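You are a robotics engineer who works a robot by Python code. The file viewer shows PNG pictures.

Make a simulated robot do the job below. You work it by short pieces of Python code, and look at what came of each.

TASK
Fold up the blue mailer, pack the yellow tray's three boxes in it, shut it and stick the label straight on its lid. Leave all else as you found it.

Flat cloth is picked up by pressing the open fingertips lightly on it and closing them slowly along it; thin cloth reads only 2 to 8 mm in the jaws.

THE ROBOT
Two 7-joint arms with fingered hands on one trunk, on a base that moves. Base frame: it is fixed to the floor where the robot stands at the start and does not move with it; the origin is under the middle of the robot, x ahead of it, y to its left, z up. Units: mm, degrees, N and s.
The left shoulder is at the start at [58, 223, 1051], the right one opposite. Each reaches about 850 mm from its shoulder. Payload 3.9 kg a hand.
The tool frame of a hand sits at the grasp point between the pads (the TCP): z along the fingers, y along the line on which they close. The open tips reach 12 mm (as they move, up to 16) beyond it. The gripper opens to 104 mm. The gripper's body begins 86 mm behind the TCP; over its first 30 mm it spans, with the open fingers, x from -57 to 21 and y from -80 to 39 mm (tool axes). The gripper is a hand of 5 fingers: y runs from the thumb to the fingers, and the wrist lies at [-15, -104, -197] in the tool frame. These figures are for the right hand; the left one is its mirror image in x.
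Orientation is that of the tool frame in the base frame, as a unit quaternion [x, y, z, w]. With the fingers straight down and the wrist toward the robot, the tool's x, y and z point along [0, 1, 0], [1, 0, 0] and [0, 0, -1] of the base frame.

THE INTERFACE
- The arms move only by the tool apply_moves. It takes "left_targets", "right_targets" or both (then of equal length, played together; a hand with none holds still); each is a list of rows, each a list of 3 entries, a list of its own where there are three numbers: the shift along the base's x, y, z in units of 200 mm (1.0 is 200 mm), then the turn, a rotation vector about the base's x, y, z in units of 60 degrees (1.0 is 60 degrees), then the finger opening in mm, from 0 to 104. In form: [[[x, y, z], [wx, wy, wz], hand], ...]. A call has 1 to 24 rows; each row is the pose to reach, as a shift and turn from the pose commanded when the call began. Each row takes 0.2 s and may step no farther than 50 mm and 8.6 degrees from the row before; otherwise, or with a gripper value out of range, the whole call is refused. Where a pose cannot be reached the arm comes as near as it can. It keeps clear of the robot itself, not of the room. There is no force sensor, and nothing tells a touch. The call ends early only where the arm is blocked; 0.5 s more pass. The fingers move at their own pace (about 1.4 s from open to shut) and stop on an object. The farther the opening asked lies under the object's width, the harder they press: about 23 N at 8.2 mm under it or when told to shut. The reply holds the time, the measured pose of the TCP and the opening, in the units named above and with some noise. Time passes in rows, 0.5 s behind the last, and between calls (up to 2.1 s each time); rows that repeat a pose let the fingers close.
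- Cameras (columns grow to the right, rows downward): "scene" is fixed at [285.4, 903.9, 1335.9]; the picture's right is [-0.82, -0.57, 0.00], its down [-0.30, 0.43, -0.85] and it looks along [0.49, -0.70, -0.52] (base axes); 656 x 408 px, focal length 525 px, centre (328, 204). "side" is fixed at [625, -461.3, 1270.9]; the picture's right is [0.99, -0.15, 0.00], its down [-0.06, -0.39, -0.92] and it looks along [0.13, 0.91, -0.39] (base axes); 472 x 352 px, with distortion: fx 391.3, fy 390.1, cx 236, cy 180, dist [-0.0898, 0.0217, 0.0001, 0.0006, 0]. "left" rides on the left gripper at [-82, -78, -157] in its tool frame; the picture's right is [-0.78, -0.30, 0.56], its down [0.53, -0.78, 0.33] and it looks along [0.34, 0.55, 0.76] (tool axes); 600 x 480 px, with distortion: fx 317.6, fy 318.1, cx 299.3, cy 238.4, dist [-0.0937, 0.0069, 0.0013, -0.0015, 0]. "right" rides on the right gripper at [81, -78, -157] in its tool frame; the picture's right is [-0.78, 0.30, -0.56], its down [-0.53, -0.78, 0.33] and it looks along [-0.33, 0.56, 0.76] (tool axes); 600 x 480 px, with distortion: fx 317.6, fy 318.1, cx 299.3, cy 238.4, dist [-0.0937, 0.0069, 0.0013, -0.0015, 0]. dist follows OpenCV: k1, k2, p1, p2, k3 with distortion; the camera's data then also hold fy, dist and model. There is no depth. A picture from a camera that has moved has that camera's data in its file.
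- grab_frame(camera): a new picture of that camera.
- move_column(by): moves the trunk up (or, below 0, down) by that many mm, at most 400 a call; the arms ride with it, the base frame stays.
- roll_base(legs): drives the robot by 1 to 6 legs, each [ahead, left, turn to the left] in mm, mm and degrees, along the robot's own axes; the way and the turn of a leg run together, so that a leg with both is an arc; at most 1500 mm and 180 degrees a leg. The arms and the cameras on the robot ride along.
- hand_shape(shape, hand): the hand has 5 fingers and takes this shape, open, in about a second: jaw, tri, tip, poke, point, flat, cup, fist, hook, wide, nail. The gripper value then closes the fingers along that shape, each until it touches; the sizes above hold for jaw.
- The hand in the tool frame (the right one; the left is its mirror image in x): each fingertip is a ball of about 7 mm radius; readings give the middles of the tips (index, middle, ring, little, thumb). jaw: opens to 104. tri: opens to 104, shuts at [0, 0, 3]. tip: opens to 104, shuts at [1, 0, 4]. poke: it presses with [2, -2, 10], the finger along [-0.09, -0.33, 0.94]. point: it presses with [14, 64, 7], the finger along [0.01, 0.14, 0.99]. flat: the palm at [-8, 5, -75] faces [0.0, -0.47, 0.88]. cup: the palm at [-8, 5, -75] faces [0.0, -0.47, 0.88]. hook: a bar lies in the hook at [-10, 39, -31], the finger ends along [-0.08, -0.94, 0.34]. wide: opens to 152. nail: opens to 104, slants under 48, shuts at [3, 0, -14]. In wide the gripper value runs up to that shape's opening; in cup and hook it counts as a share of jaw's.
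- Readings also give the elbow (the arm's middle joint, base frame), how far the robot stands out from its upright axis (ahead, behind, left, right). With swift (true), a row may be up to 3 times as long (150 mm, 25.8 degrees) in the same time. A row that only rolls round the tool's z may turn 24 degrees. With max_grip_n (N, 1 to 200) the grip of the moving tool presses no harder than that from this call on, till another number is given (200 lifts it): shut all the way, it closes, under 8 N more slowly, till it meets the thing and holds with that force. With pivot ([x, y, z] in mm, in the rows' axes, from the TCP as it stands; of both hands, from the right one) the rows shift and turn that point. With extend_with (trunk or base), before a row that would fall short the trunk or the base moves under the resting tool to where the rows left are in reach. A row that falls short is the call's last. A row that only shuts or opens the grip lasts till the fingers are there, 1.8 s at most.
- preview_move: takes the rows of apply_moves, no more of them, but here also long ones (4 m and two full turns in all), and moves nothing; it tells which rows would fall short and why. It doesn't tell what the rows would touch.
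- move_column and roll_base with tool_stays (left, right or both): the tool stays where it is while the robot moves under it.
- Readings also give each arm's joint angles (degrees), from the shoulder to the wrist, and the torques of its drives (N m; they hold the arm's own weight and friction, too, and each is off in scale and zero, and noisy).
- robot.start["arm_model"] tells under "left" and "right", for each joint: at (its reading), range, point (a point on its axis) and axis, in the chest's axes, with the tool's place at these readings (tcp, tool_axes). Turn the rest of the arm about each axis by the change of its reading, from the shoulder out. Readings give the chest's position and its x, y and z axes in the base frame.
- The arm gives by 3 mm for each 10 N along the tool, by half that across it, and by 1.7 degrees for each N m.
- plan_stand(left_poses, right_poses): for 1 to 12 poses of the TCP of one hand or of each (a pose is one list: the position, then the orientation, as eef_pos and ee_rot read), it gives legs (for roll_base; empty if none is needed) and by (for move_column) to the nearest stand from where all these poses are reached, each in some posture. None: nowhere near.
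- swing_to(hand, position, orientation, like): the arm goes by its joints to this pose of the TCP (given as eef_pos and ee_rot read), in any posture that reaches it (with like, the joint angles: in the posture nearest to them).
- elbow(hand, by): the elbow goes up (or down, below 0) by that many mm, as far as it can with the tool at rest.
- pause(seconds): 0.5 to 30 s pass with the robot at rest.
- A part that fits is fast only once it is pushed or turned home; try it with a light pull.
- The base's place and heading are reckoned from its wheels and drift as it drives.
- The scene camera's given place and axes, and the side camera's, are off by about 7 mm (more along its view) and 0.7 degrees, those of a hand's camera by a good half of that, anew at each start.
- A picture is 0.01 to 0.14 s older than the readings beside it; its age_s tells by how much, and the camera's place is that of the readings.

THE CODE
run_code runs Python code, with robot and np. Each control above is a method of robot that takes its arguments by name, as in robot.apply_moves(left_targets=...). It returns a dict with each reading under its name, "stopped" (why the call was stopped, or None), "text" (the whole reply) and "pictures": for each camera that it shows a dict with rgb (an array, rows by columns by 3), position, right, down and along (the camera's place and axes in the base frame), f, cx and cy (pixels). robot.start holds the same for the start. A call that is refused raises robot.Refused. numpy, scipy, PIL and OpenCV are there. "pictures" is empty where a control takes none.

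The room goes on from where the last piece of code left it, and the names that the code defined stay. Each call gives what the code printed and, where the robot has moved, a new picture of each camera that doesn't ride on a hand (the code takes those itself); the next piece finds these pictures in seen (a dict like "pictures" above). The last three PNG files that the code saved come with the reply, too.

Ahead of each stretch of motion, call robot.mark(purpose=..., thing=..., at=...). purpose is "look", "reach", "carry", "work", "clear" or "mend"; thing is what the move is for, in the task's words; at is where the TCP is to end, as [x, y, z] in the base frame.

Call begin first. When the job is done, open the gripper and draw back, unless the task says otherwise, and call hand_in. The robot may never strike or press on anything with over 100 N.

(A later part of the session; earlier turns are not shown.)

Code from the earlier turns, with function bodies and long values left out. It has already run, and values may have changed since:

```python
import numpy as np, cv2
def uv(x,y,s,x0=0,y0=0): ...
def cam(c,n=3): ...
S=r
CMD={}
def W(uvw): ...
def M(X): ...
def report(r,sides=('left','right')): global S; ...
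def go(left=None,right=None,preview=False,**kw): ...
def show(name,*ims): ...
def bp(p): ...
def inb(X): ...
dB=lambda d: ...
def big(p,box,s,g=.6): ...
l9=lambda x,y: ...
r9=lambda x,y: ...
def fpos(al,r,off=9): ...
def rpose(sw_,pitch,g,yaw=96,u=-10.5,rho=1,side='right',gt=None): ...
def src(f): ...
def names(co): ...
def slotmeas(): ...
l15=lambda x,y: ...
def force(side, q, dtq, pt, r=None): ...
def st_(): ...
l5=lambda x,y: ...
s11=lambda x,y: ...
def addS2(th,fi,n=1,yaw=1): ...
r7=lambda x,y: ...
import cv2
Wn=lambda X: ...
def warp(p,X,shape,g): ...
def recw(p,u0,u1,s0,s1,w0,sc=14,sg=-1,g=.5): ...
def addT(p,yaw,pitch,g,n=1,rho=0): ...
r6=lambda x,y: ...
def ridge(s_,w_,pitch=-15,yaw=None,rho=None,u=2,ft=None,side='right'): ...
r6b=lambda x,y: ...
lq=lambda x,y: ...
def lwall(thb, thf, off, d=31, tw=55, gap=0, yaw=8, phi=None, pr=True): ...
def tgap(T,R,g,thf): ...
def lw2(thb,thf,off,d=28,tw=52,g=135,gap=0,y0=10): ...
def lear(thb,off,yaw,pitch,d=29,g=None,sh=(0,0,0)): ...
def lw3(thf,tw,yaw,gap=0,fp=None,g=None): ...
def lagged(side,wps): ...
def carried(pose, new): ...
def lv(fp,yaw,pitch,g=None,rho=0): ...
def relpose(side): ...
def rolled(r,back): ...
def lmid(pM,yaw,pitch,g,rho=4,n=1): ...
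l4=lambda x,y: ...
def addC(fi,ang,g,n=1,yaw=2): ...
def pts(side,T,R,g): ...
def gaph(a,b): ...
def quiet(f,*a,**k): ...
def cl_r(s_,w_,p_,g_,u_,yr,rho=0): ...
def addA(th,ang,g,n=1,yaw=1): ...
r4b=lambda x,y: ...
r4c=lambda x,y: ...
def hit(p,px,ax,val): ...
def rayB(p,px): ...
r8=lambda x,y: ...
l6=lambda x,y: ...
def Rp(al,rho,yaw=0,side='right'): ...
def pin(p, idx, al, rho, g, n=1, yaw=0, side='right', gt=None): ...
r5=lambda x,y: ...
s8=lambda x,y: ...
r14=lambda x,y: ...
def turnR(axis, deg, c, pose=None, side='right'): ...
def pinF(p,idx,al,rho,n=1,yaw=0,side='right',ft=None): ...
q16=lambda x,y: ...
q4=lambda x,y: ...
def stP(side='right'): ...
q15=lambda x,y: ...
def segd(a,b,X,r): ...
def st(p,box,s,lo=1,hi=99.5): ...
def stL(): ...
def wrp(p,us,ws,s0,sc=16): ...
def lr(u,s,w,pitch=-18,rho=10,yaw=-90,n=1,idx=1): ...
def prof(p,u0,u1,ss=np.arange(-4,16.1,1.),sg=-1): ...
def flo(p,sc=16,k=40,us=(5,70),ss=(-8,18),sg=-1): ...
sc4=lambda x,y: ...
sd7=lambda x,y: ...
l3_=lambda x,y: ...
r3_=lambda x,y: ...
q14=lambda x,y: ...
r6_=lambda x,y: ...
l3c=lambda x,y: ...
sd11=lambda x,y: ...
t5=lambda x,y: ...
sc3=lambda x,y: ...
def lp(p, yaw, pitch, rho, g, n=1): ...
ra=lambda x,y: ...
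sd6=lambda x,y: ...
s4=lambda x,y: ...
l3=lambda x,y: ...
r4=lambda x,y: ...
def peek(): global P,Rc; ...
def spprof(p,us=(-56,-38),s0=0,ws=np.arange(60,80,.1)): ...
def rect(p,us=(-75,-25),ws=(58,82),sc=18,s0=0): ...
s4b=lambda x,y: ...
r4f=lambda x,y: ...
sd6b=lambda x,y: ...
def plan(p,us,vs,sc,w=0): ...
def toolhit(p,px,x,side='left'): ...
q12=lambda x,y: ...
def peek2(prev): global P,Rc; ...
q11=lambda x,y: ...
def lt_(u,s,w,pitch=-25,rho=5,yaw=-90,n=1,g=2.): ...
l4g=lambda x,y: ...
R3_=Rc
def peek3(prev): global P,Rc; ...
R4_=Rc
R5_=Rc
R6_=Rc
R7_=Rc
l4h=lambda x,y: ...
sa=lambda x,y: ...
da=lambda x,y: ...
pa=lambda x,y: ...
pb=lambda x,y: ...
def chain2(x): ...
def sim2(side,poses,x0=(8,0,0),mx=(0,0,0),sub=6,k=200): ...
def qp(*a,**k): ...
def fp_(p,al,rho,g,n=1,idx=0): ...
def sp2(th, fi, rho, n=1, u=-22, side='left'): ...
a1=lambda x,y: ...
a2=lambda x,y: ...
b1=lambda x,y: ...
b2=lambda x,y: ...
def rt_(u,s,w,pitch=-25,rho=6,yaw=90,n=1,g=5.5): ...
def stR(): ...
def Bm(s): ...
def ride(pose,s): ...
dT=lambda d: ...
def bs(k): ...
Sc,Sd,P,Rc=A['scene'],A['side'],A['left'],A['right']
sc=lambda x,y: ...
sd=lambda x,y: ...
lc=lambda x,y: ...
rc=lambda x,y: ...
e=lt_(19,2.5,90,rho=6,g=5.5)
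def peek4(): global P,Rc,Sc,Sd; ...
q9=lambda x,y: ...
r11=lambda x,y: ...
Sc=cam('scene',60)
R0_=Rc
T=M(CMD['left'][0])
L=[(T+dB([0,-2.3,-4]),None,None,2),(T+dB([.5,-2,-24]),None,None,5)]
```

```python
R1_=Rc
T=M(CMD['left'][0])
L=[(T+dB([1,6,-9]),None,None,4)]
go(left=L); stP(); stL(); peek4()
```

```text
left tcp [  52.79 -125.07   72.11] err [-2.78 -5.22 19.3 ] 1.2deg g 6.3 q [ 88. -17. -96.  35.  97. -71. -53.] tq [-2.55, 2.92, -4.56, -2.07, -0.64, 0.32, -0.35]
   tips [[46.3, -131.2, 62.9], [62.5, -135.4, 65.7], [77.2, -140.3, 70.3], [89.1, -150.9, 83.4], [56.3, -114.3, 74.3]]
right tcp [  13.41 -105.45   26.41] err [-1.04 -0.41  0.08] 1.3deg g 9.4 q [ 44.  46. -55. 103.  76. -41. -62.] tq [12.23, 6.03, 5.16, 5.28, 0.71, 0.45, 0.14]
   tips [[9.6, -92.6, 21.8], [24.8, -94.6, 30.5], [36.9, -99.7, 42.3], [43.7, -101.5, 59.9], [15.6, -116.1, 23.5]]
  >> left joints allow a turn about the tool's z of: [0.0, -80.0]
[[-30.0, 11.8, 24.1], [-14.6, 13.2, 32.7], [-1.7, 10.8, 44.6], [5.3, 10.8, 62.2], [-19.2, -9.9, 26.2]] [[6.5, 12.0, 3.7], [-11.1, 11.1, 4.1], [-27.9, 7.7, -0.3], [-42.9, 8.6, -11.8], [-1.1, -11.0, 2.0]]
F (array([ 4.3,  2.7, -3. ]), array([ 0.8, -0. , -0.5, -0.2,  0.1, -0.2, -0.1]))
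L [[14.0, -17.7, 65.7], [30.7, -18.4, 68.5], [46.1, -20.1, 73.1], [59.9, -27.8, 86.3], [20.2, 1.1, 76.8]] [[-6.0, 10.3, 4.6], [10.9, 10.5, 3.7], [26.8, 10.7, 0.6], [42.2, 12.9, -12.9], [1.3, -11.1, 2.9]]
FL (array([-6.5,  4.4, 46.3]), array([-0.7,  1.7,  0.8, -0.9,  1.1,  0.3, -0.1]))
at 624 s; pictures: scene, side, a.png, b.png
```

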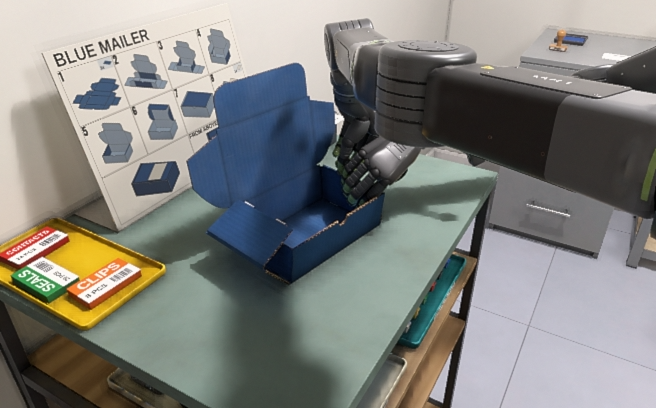

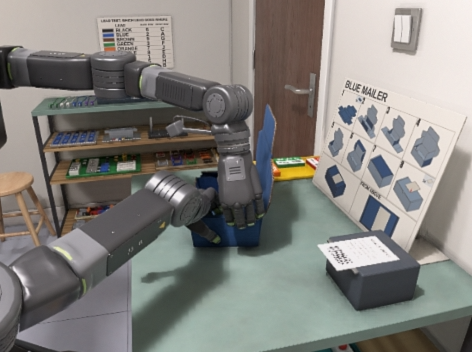

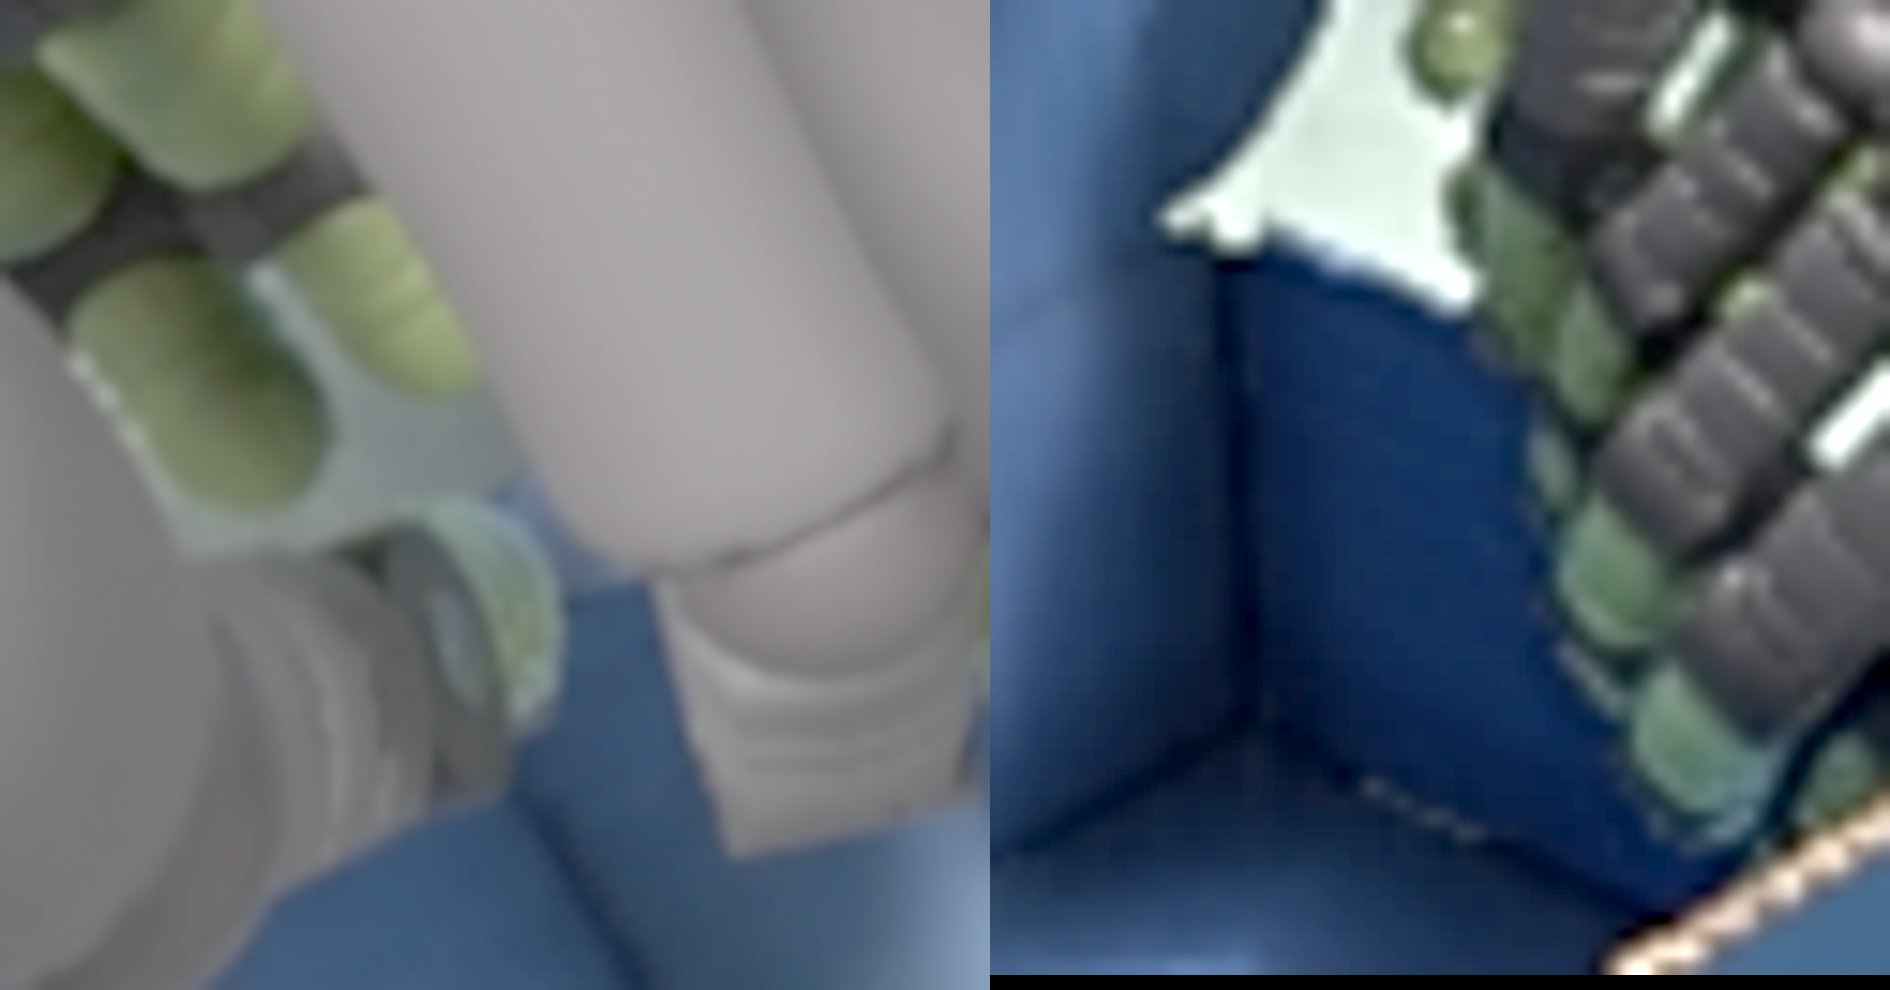

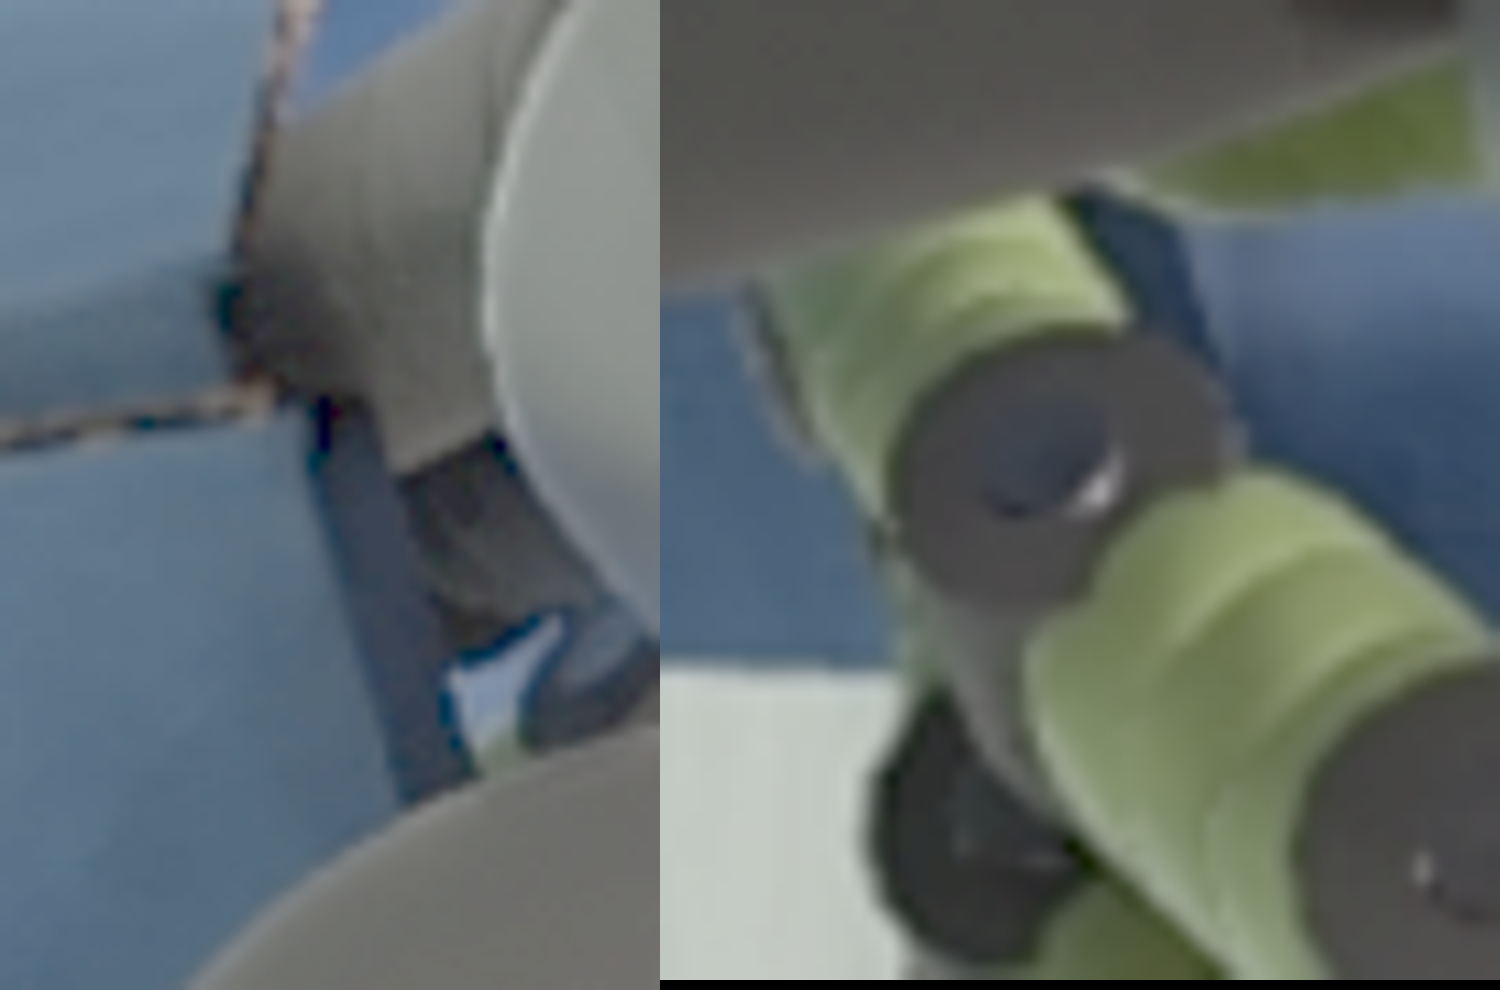

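```python
R2p=Rc; Sc2=Sc
robot.mark(purpose='work',thing='blue mailer right side wall: press the inner wall out against the ears',at=[float(x) for x in CMD['right'][0]])
go(right=[(None,None,0.,3)],max_grip_n=18); stP(); stL(); peek4(); print(S['text'][-300:])
```

```text
left tcp [  52.97 -125.29   72.11] err [-2.6  -5.43 19.3 ] 1.2deg g 6.1 q [ 88. -17. -96.  34.  97. -72. -53.] tq [-2.18, 3.14, -4.41, -2.05, -0.55, 0.13, -0.34]
   tips [[46.5, -131.4, 62.9], [62.7, -135.6, 65.7], [77.4, -140.5, 70.3], [89.3, -151.1, 83.4], [56.5, -114.5, 74.3]]
right tcp [  13.51 -105.55   26.31] err [-0.94 -0.52 -0.02] 1.3deg g 6.4 q [ 44.  45. -55. 103.  76. -41. -62.] tq [12.36, 5.79, 5.44, 5.01, 0.45, 0.43, 0.2]
   tips [[10.0, -94.9, 21.4], [23.6, -96.7, 30.5], [37.0, -99.3, 41.3], [43.9, -101.9, 59.6], [14.8, -114.9, 22.9]]
  >> right joints allow a turn about the tool's z of: [90.0, -60.0]
[[-29.0, 9.7, 23.8], [-15.4, 10.9, 32.8], [-1.7, 11.3, 43.5], [5.5, 10.4, 61.9], [-20.2, -8.9, 25.5]] [[6.2, 9.8, 3.8], [-10.2, 9.2, 3.0], [-27.4, 8.1, 0.6], [-42.9, 8.2, -11.7], [0.0, -9.8, 2.2]]
F (array([ 3. ,  2.3, -2.4]), array([ 0.8, -0.2, -0.4, -0.2, -0. , -0.3, -0.1]))
L [[14.2, -17.8, 65.7], [30.9, -18.6, 68.5], [46.3, -20.2, 73.1], [60.2, -27.9, 86.3], [20.5, 0.9, 76.8]] [[-6.0, 10.3, 4.6], [10.9, 10.5, 3.7], [26.8, 10.7, 0.6], [42.2, 12.9, -12.9], [1.3, -11.1, 2.9]]
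FL (array([-5.7,  3.5, 45.2]), array([-0.7,  1.8,  0.9, -1. ,  1.2,  0.3, -0.1]))
urn about the tool's z of: [90.0, -60.0]
trunk travel left (down, up): [-287.0, 104.0]
robot x, y, heading: [184.6, 283.7, 4.7]
stands out: [586.0, 377.0, 290.0, 525.0]
chest position: [160.7, 282.1, 1172.6]
chest axes: [[0.9958, 0.0838, -0.0378], [-0.0838, 0.9965, 0.0009], [0.0378, 0.0023, 0.9993]]
at 625 s; pictures: scene, side, a.png, b.png
```

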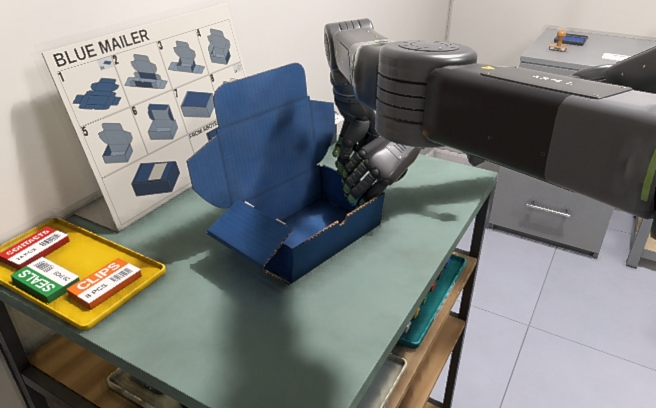

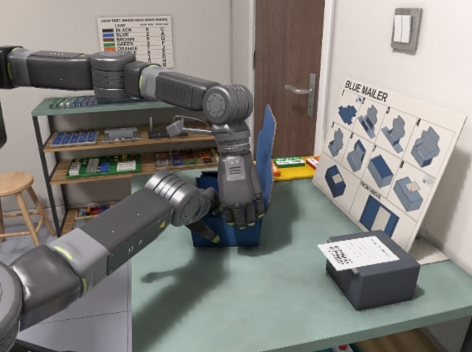

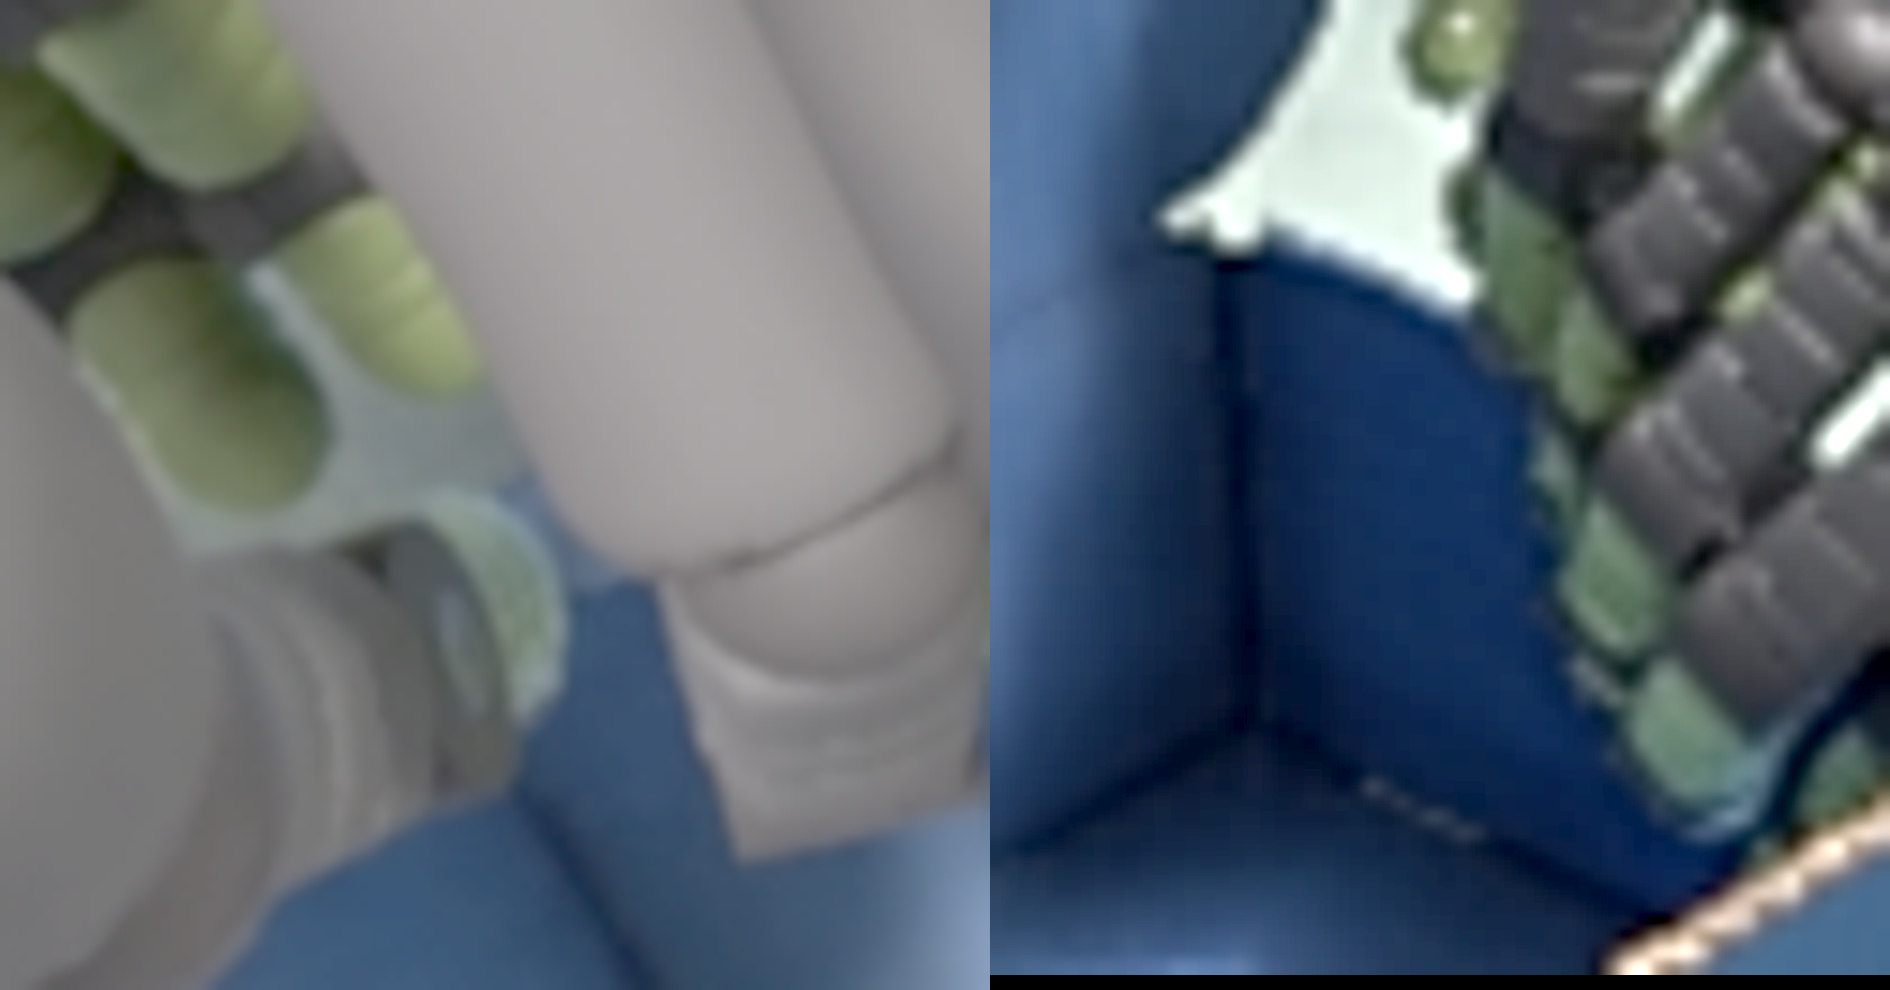

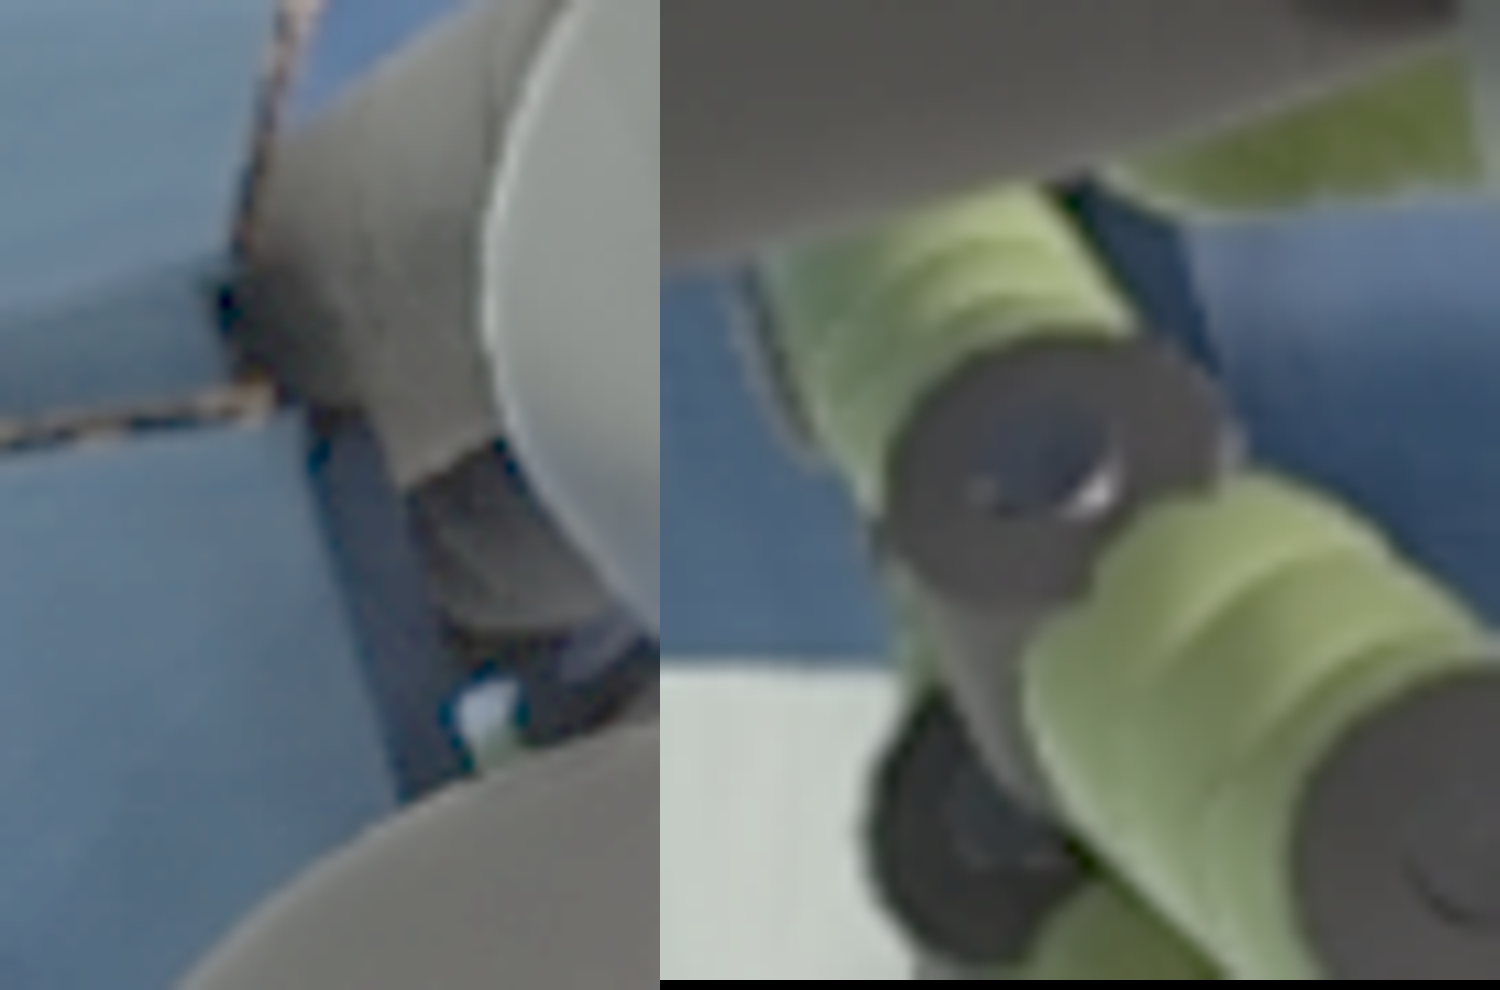

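```python
R3p=Rc; Sc3=cam('scene',60)
def band(p,y0,y1,x0=335,x1=375):
    a=p['rgb'][y0:y1,x0:x1].astype(float); return big(p,(x0,y0,x1,y1),6,g=.35)
def sh(p,y0=235,y1=262,x0=338,x1=372,sl=.29):
    a=p['rgb'].astype(np.float32); yy,xx=np.meshgrid(np.arange(y0,y1,.25),np.arange(x0,x1,.125),indexing='ij')
    b=cv2.remap(a,(xx+sl*(yy-250)).astype(np.float32),yy.astype(np.float32),cv2.INTER_CUBIC); b=b/np.percentile(b,85); return (np.clip(b,0,1)**.6*255).astype(np.uint8)
row1=np.hstack([np.pad(sh(p),((0,6),(0,6),(0,0))) for p in (R3_,R4_,R5_,R6_,R7_)]); row2=np.hstack([np.pad(sh(p),((0,6),(0,6),(0,0))) for p in (R0_,R1_,R2p,R3p,R3p)])
show('a.png',np.vstack([row1,row2]))
show('b.png',st(Sc2,(322,188,352,213),32),st(Sc3,(322,188,352,213),32))
```

```text
at 625 s; pictures: a.png, b.png
```

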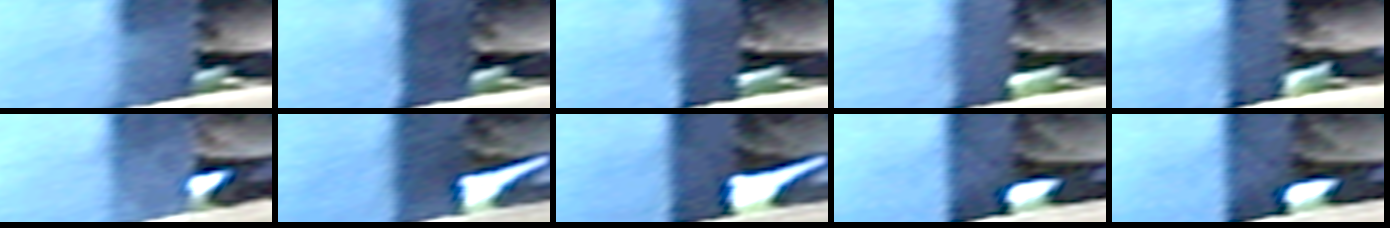

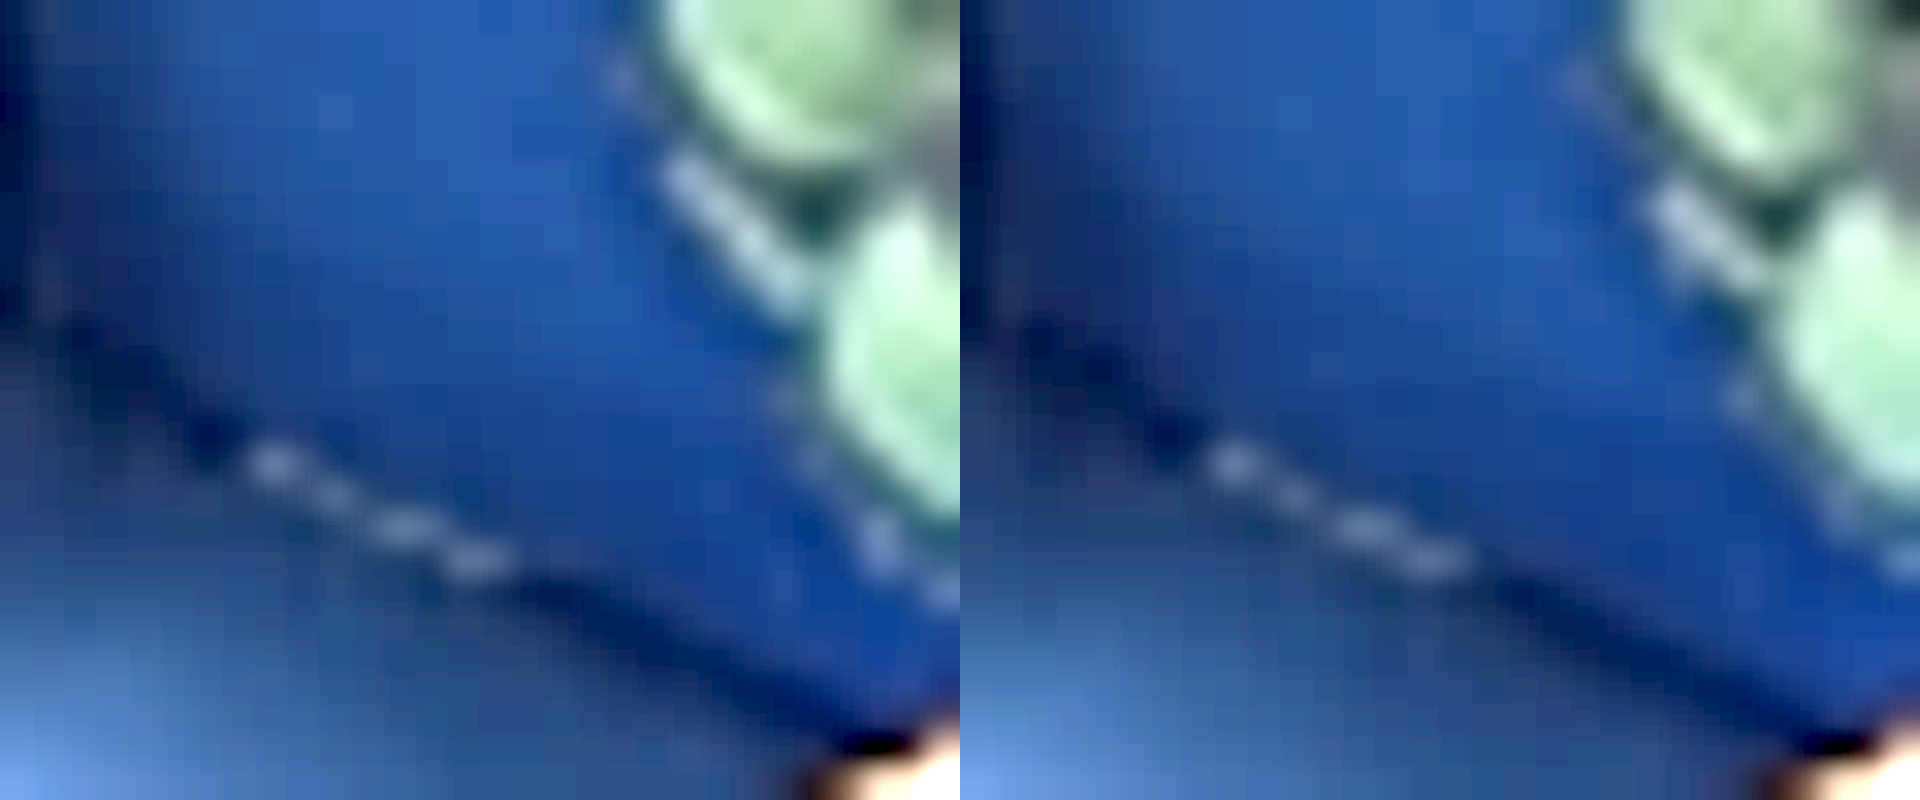

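```python
L=[(None,None,None,2),(M(CMD['left'][0])+dB([-1,-4,31]),None,None,5),(None,None,None,5)]
Rr=[(None,None,22.,2),(None,None,22.,10)]
robot.mark(purpose='work',thing='blue mailer right side wall: check that the tabs hold',at=[float(x) for x in W(L[1][0])])
go(left=L,right=Rr); stP(); stL(); peek4(); R4p=Rc; Sc4=cam('scene',60)
row2=np.hstack([np.pad(sh(p),((0,6),(0,6),(0,0))) for p in (R0_,R1_,R2p,R3p,R4p)])
show('l.png',np.vstack([np.pad(row2,((0,0),(0,1920-row2.shape[1]),(0,0))),np.hstack([st(Sc3,(322,188,352,213),32),st(Sc4,(322,188,352,213),32)])]))
```

```text
left tcp [  54.89 -122.74   82.71] err [ 1.13  0.82 -1.1 ] 0.8deg g 5.3 q [ 89. -15. -94.  37.  97. -73. -52.] tq [20.3, -0.32, 4.44, -0.26, 0.23, 0.49, -0.19]
   tips [[48.3, -128.9, 73.7], [64.5, -133.1, 76.1], [79.4, -137.9, 80.5], [91.5, -148.4, 93.4], [57.2, -111.8, 85.2]]
right tcp [  14.65 -105.05   25.11] err [ 0.2  -0.01 -1.22] 1.3deg g 23.4 q [ 44.  46. -55. 103.  76. -41. -61.] tq [12.35, 5.52, 5.44, 5.44, 0.17, 1.01, 0.2]
   tips [[11.4, -86.3, 21.6], [26.3, -87.3, 30.3], [39.1, -89.4, 41.6], [44.5, -89.2, 60.5], [16.3, -123.8, 20.7]]
  >> left joints allow a turn about the tool's z of: [10.0, -100.0]
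  >> right joints allow a turn about the tool's z of: [90.0, -50.0]
[[-29.5, 18.4, 23.8], [-14.7, 20.6, 32.5], [-1.7, 21.4, 43.8], [3.6, 23.0, 62.6], [-16.9, -17.4, 23.4]] [[5.9, 18.0, 4.0], [-11.4, 18.1, 4.3], [-28.3, 17.7, 1.2], [-42.7, 20.8, -11.8], [-0.4, -19.3, 1.8]]
F (array([ 1.3,  1. , -2.1]), array([ 0.4,  0.1, -0.6,  0.3, -0.2, -0. , -0. ]))
L [[15.4, -14.9, 76.4], [32.2, -15.6, 78.9], [47.7, -17.1, 83.3], [61.8, -24.6, 96.3], [20.6, 3.9, 87.6]] [[-6.0, 10.3, 4.6], [10.9, 10.5, 3.7], [26.8, 10.7, 0.6], [42.2, 12.9, -12.9], [0.1, -11.2, 2.4]]
FL (array([ 0.4, -0.2, -0.2]), array([ 0.1, -0.1, -0.2,  0.3, -0.1, -0. , -0. ]))
at 629 s; pictures: scene, side, a.png, b.png, l.png
```

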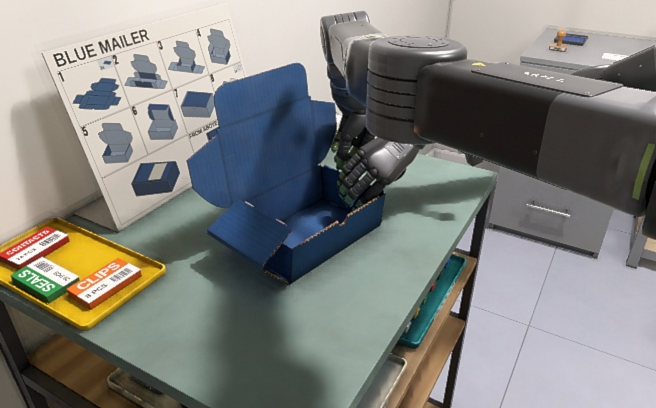

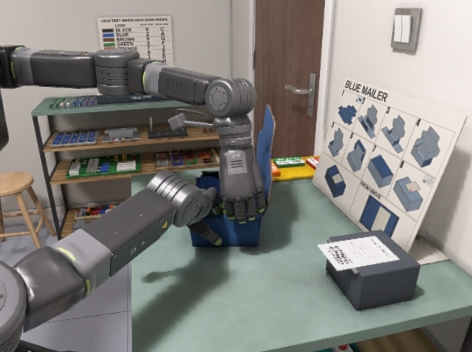

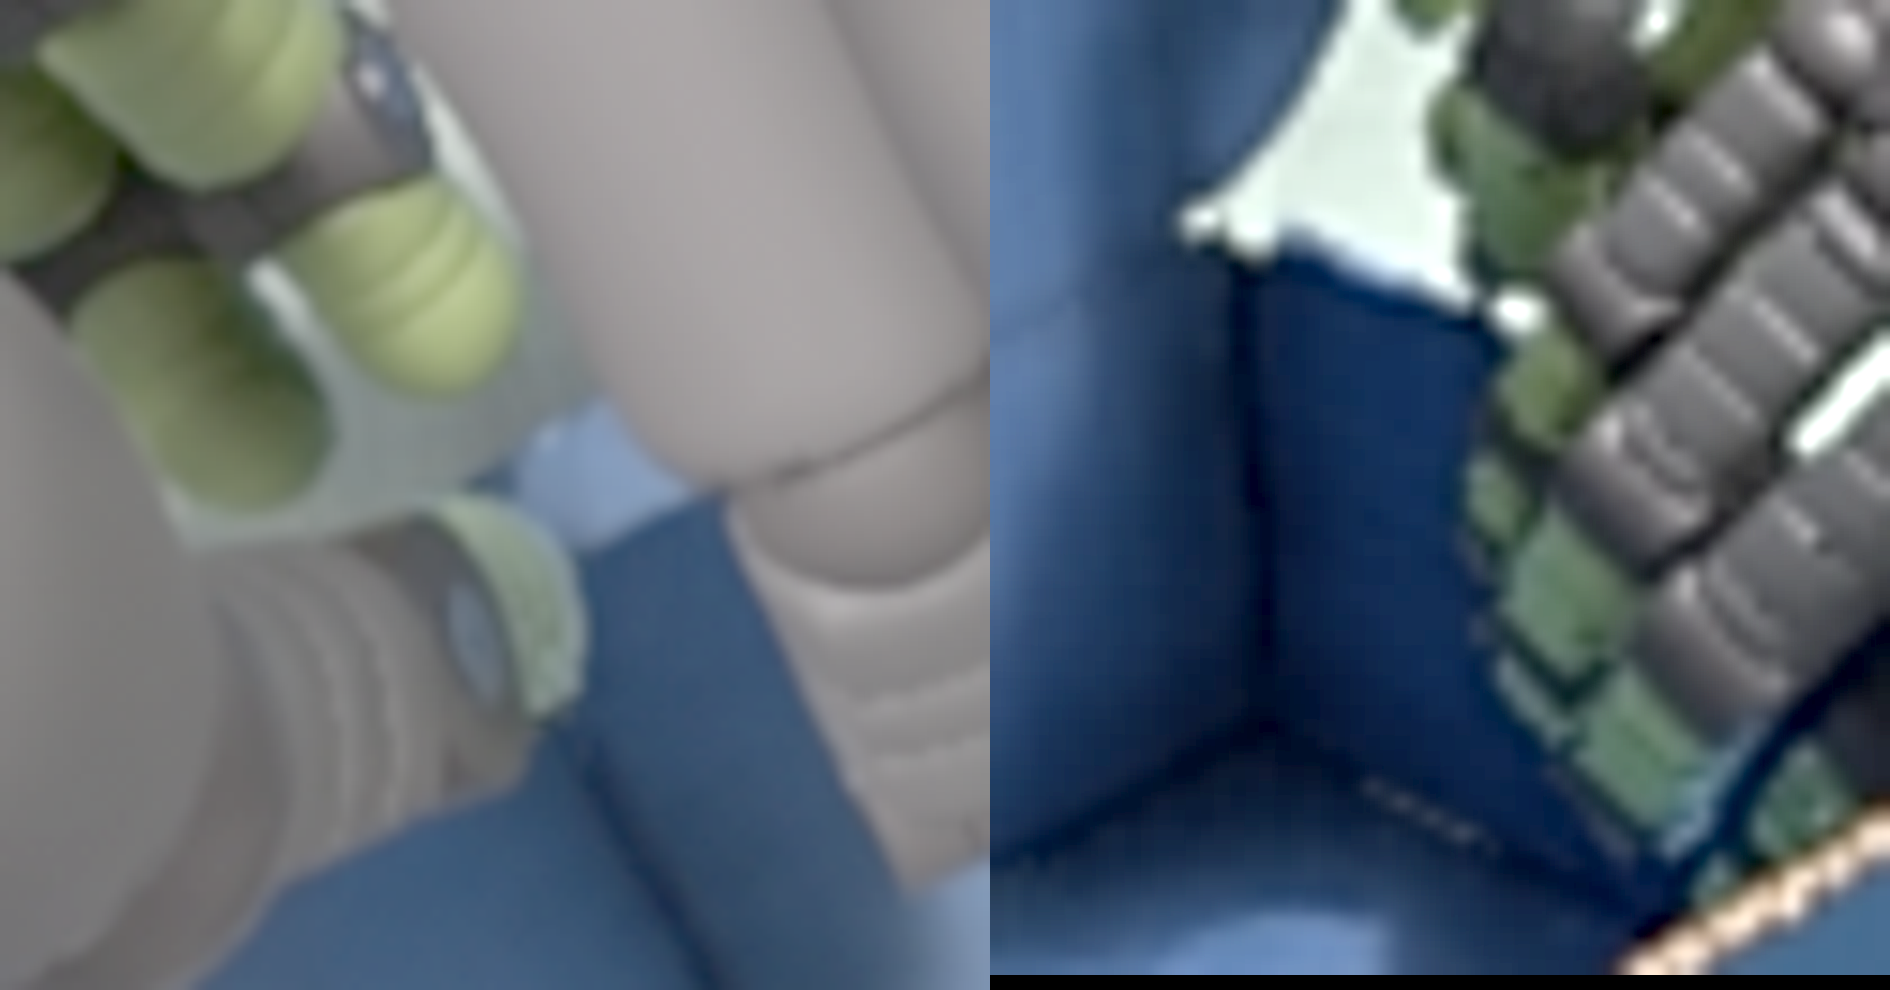

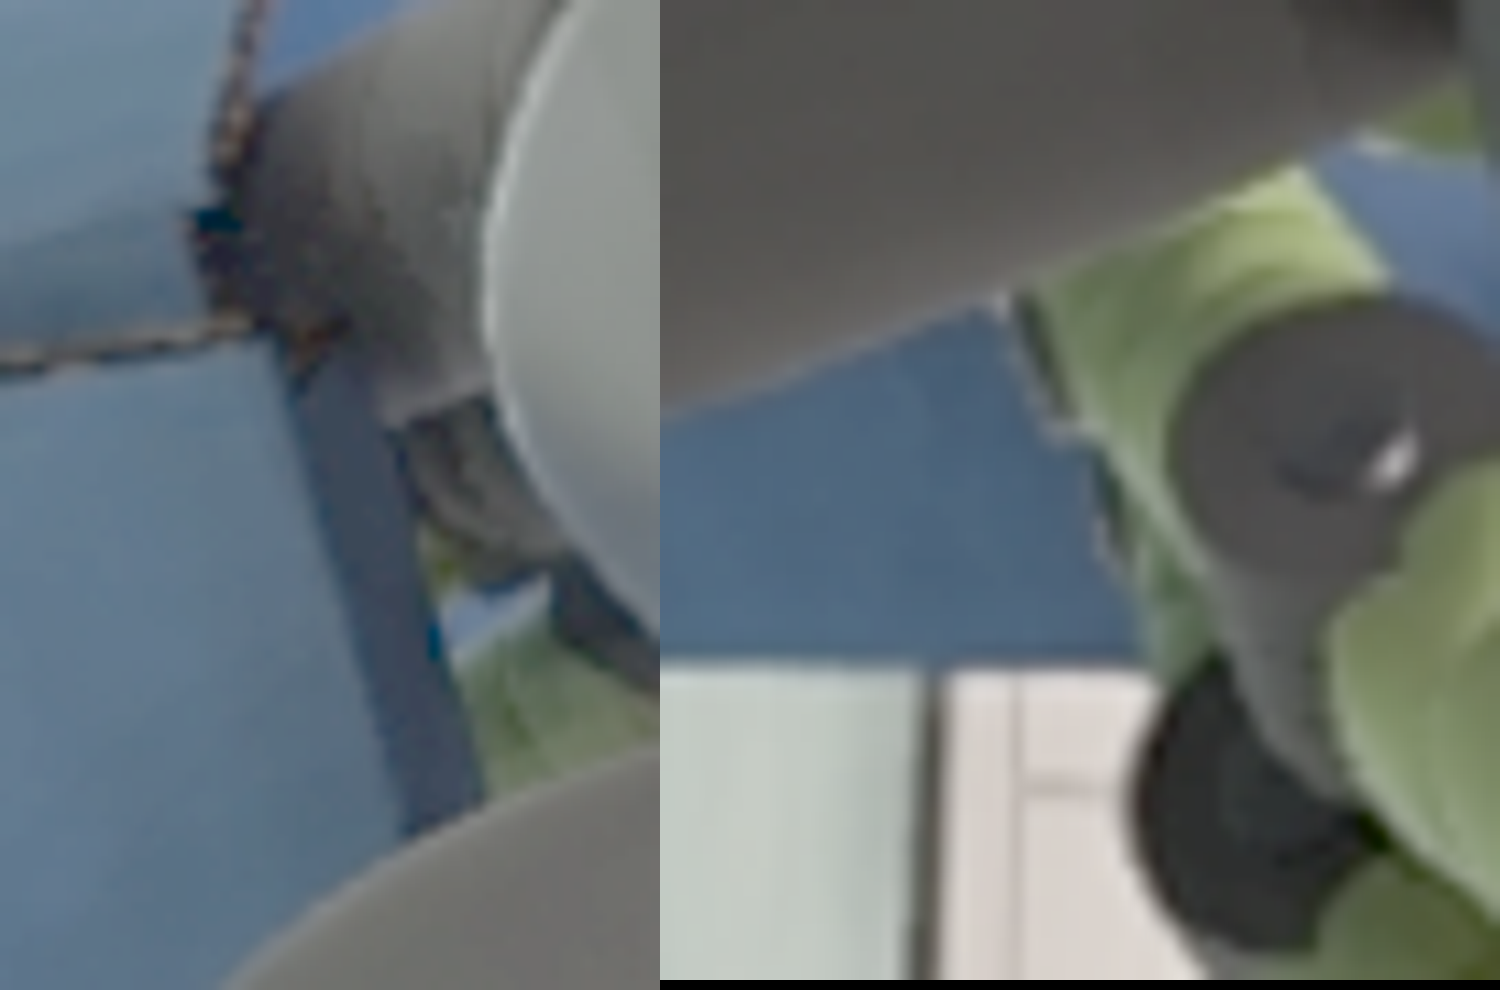

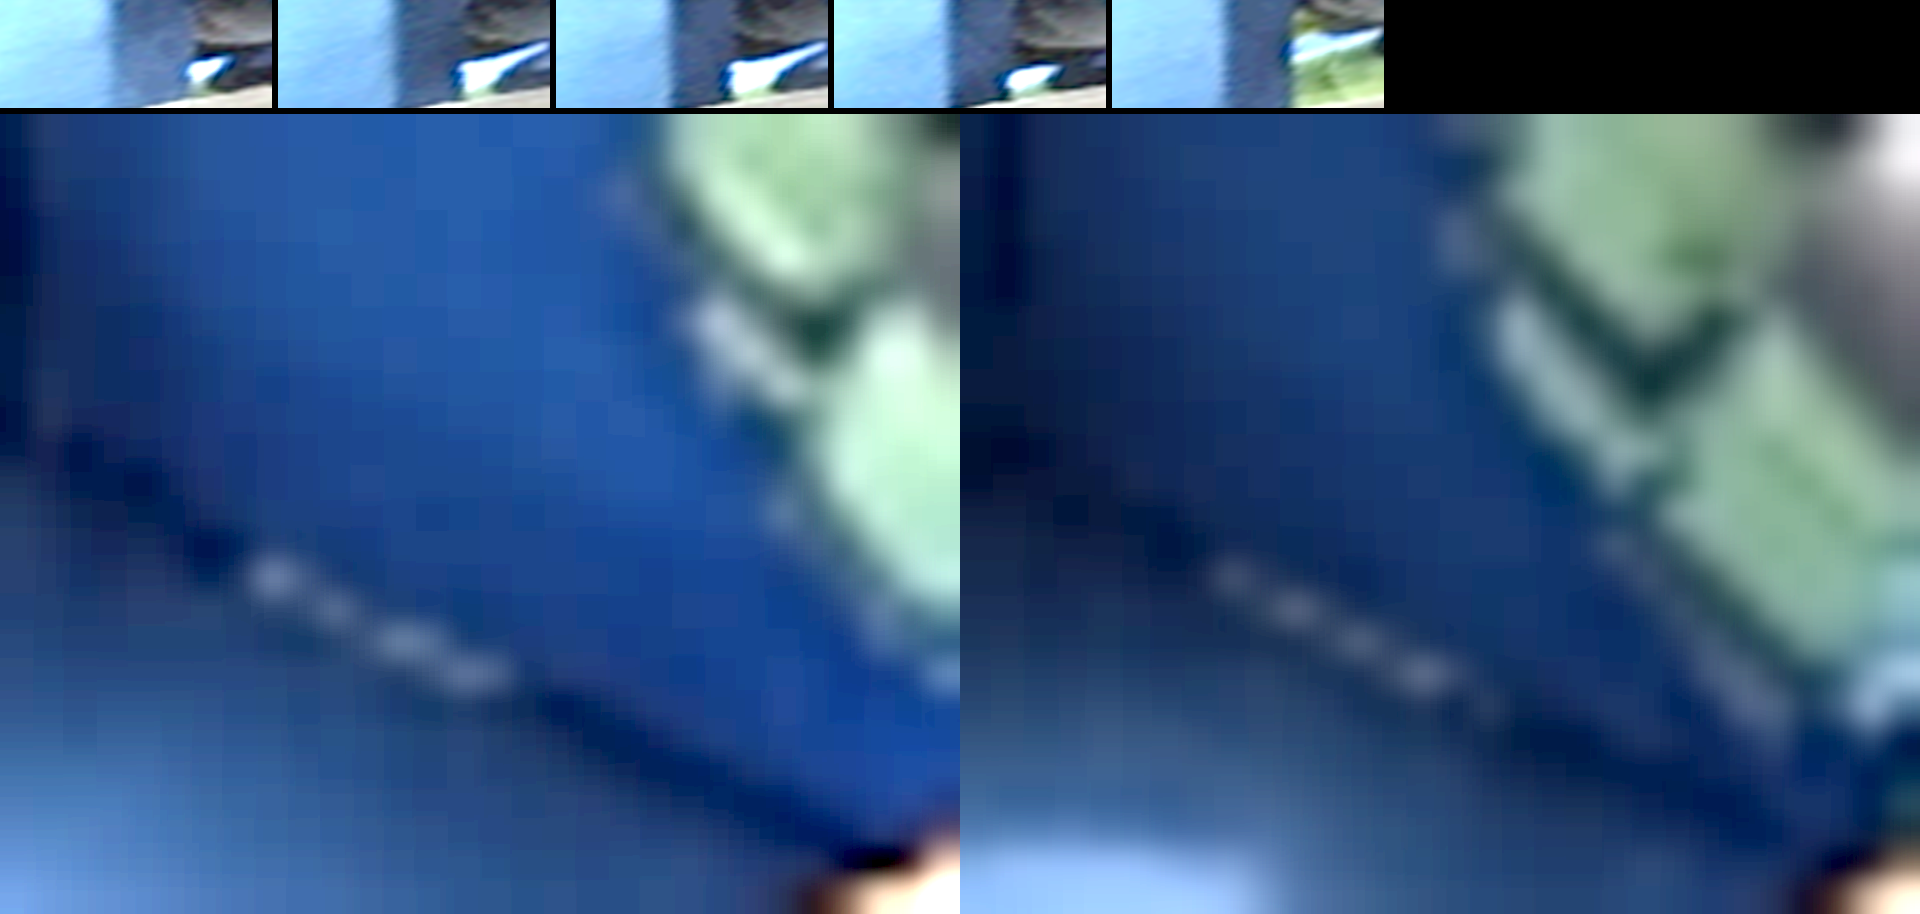

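```python
r=robot.pause(seconds=8); report(r)
R5p=cam('right',12); Sc5=cam('scene',60)
row2=np.hstack([np.pad(sh(p),((0,6),(0,6),(0,0))) for p in (R0_,R2p,R3p,R4p,R5p)])
show('l.png',np.vstack([np.pad(row2,((0,0),(0,1920-row2.shape[1]),(0,0))),np.hstack([st(Sc4,(322,188,352,213),32),st(Sc5,(322,188,352,213),32)])]))
show('b.png',big(R4p,(320,190,380,280),11,g=.35),big(R5p,(320,190,380,280),11,g=.35))
```

```text
left tcp [  54.93 -122.34   82.41] err [ 1.16  1.22 -1.4 ] 0.8deg g 5.3 q [ 89. -15. -94.  37.  97. -73. -52.] tq [20.47, -0.82, 4.69, -0.12, 0.3, 0.45, -0.16]
   tips [[48.3, -128.5, 73.4], [64.5, -132.7, 75.8], [79.4, -137.5, 80.2], [91.6, -148.0, 93.1], [57.2, -111.4, 84.9]]
right tcp [  14.44 -105.23   24.81] err [-0.01 -0.2  -1.52] 1.3deg g 23.4 q [ 44.  46. -55. 103.  76. -41. -61.] tq [12.71, 5.02, 5.55, 4.84, 0.28, 0.96, 0.21]
   tips [[11.1, -86.5, 21.3], [26.1, -87.5, 30.0], [38.9, -89.5, 41.3], [44.3, -89.4, 60.2], [16.1, -124.0, 20.4]]
at 637 s; pictures: scene, side, l.png, b.png
```

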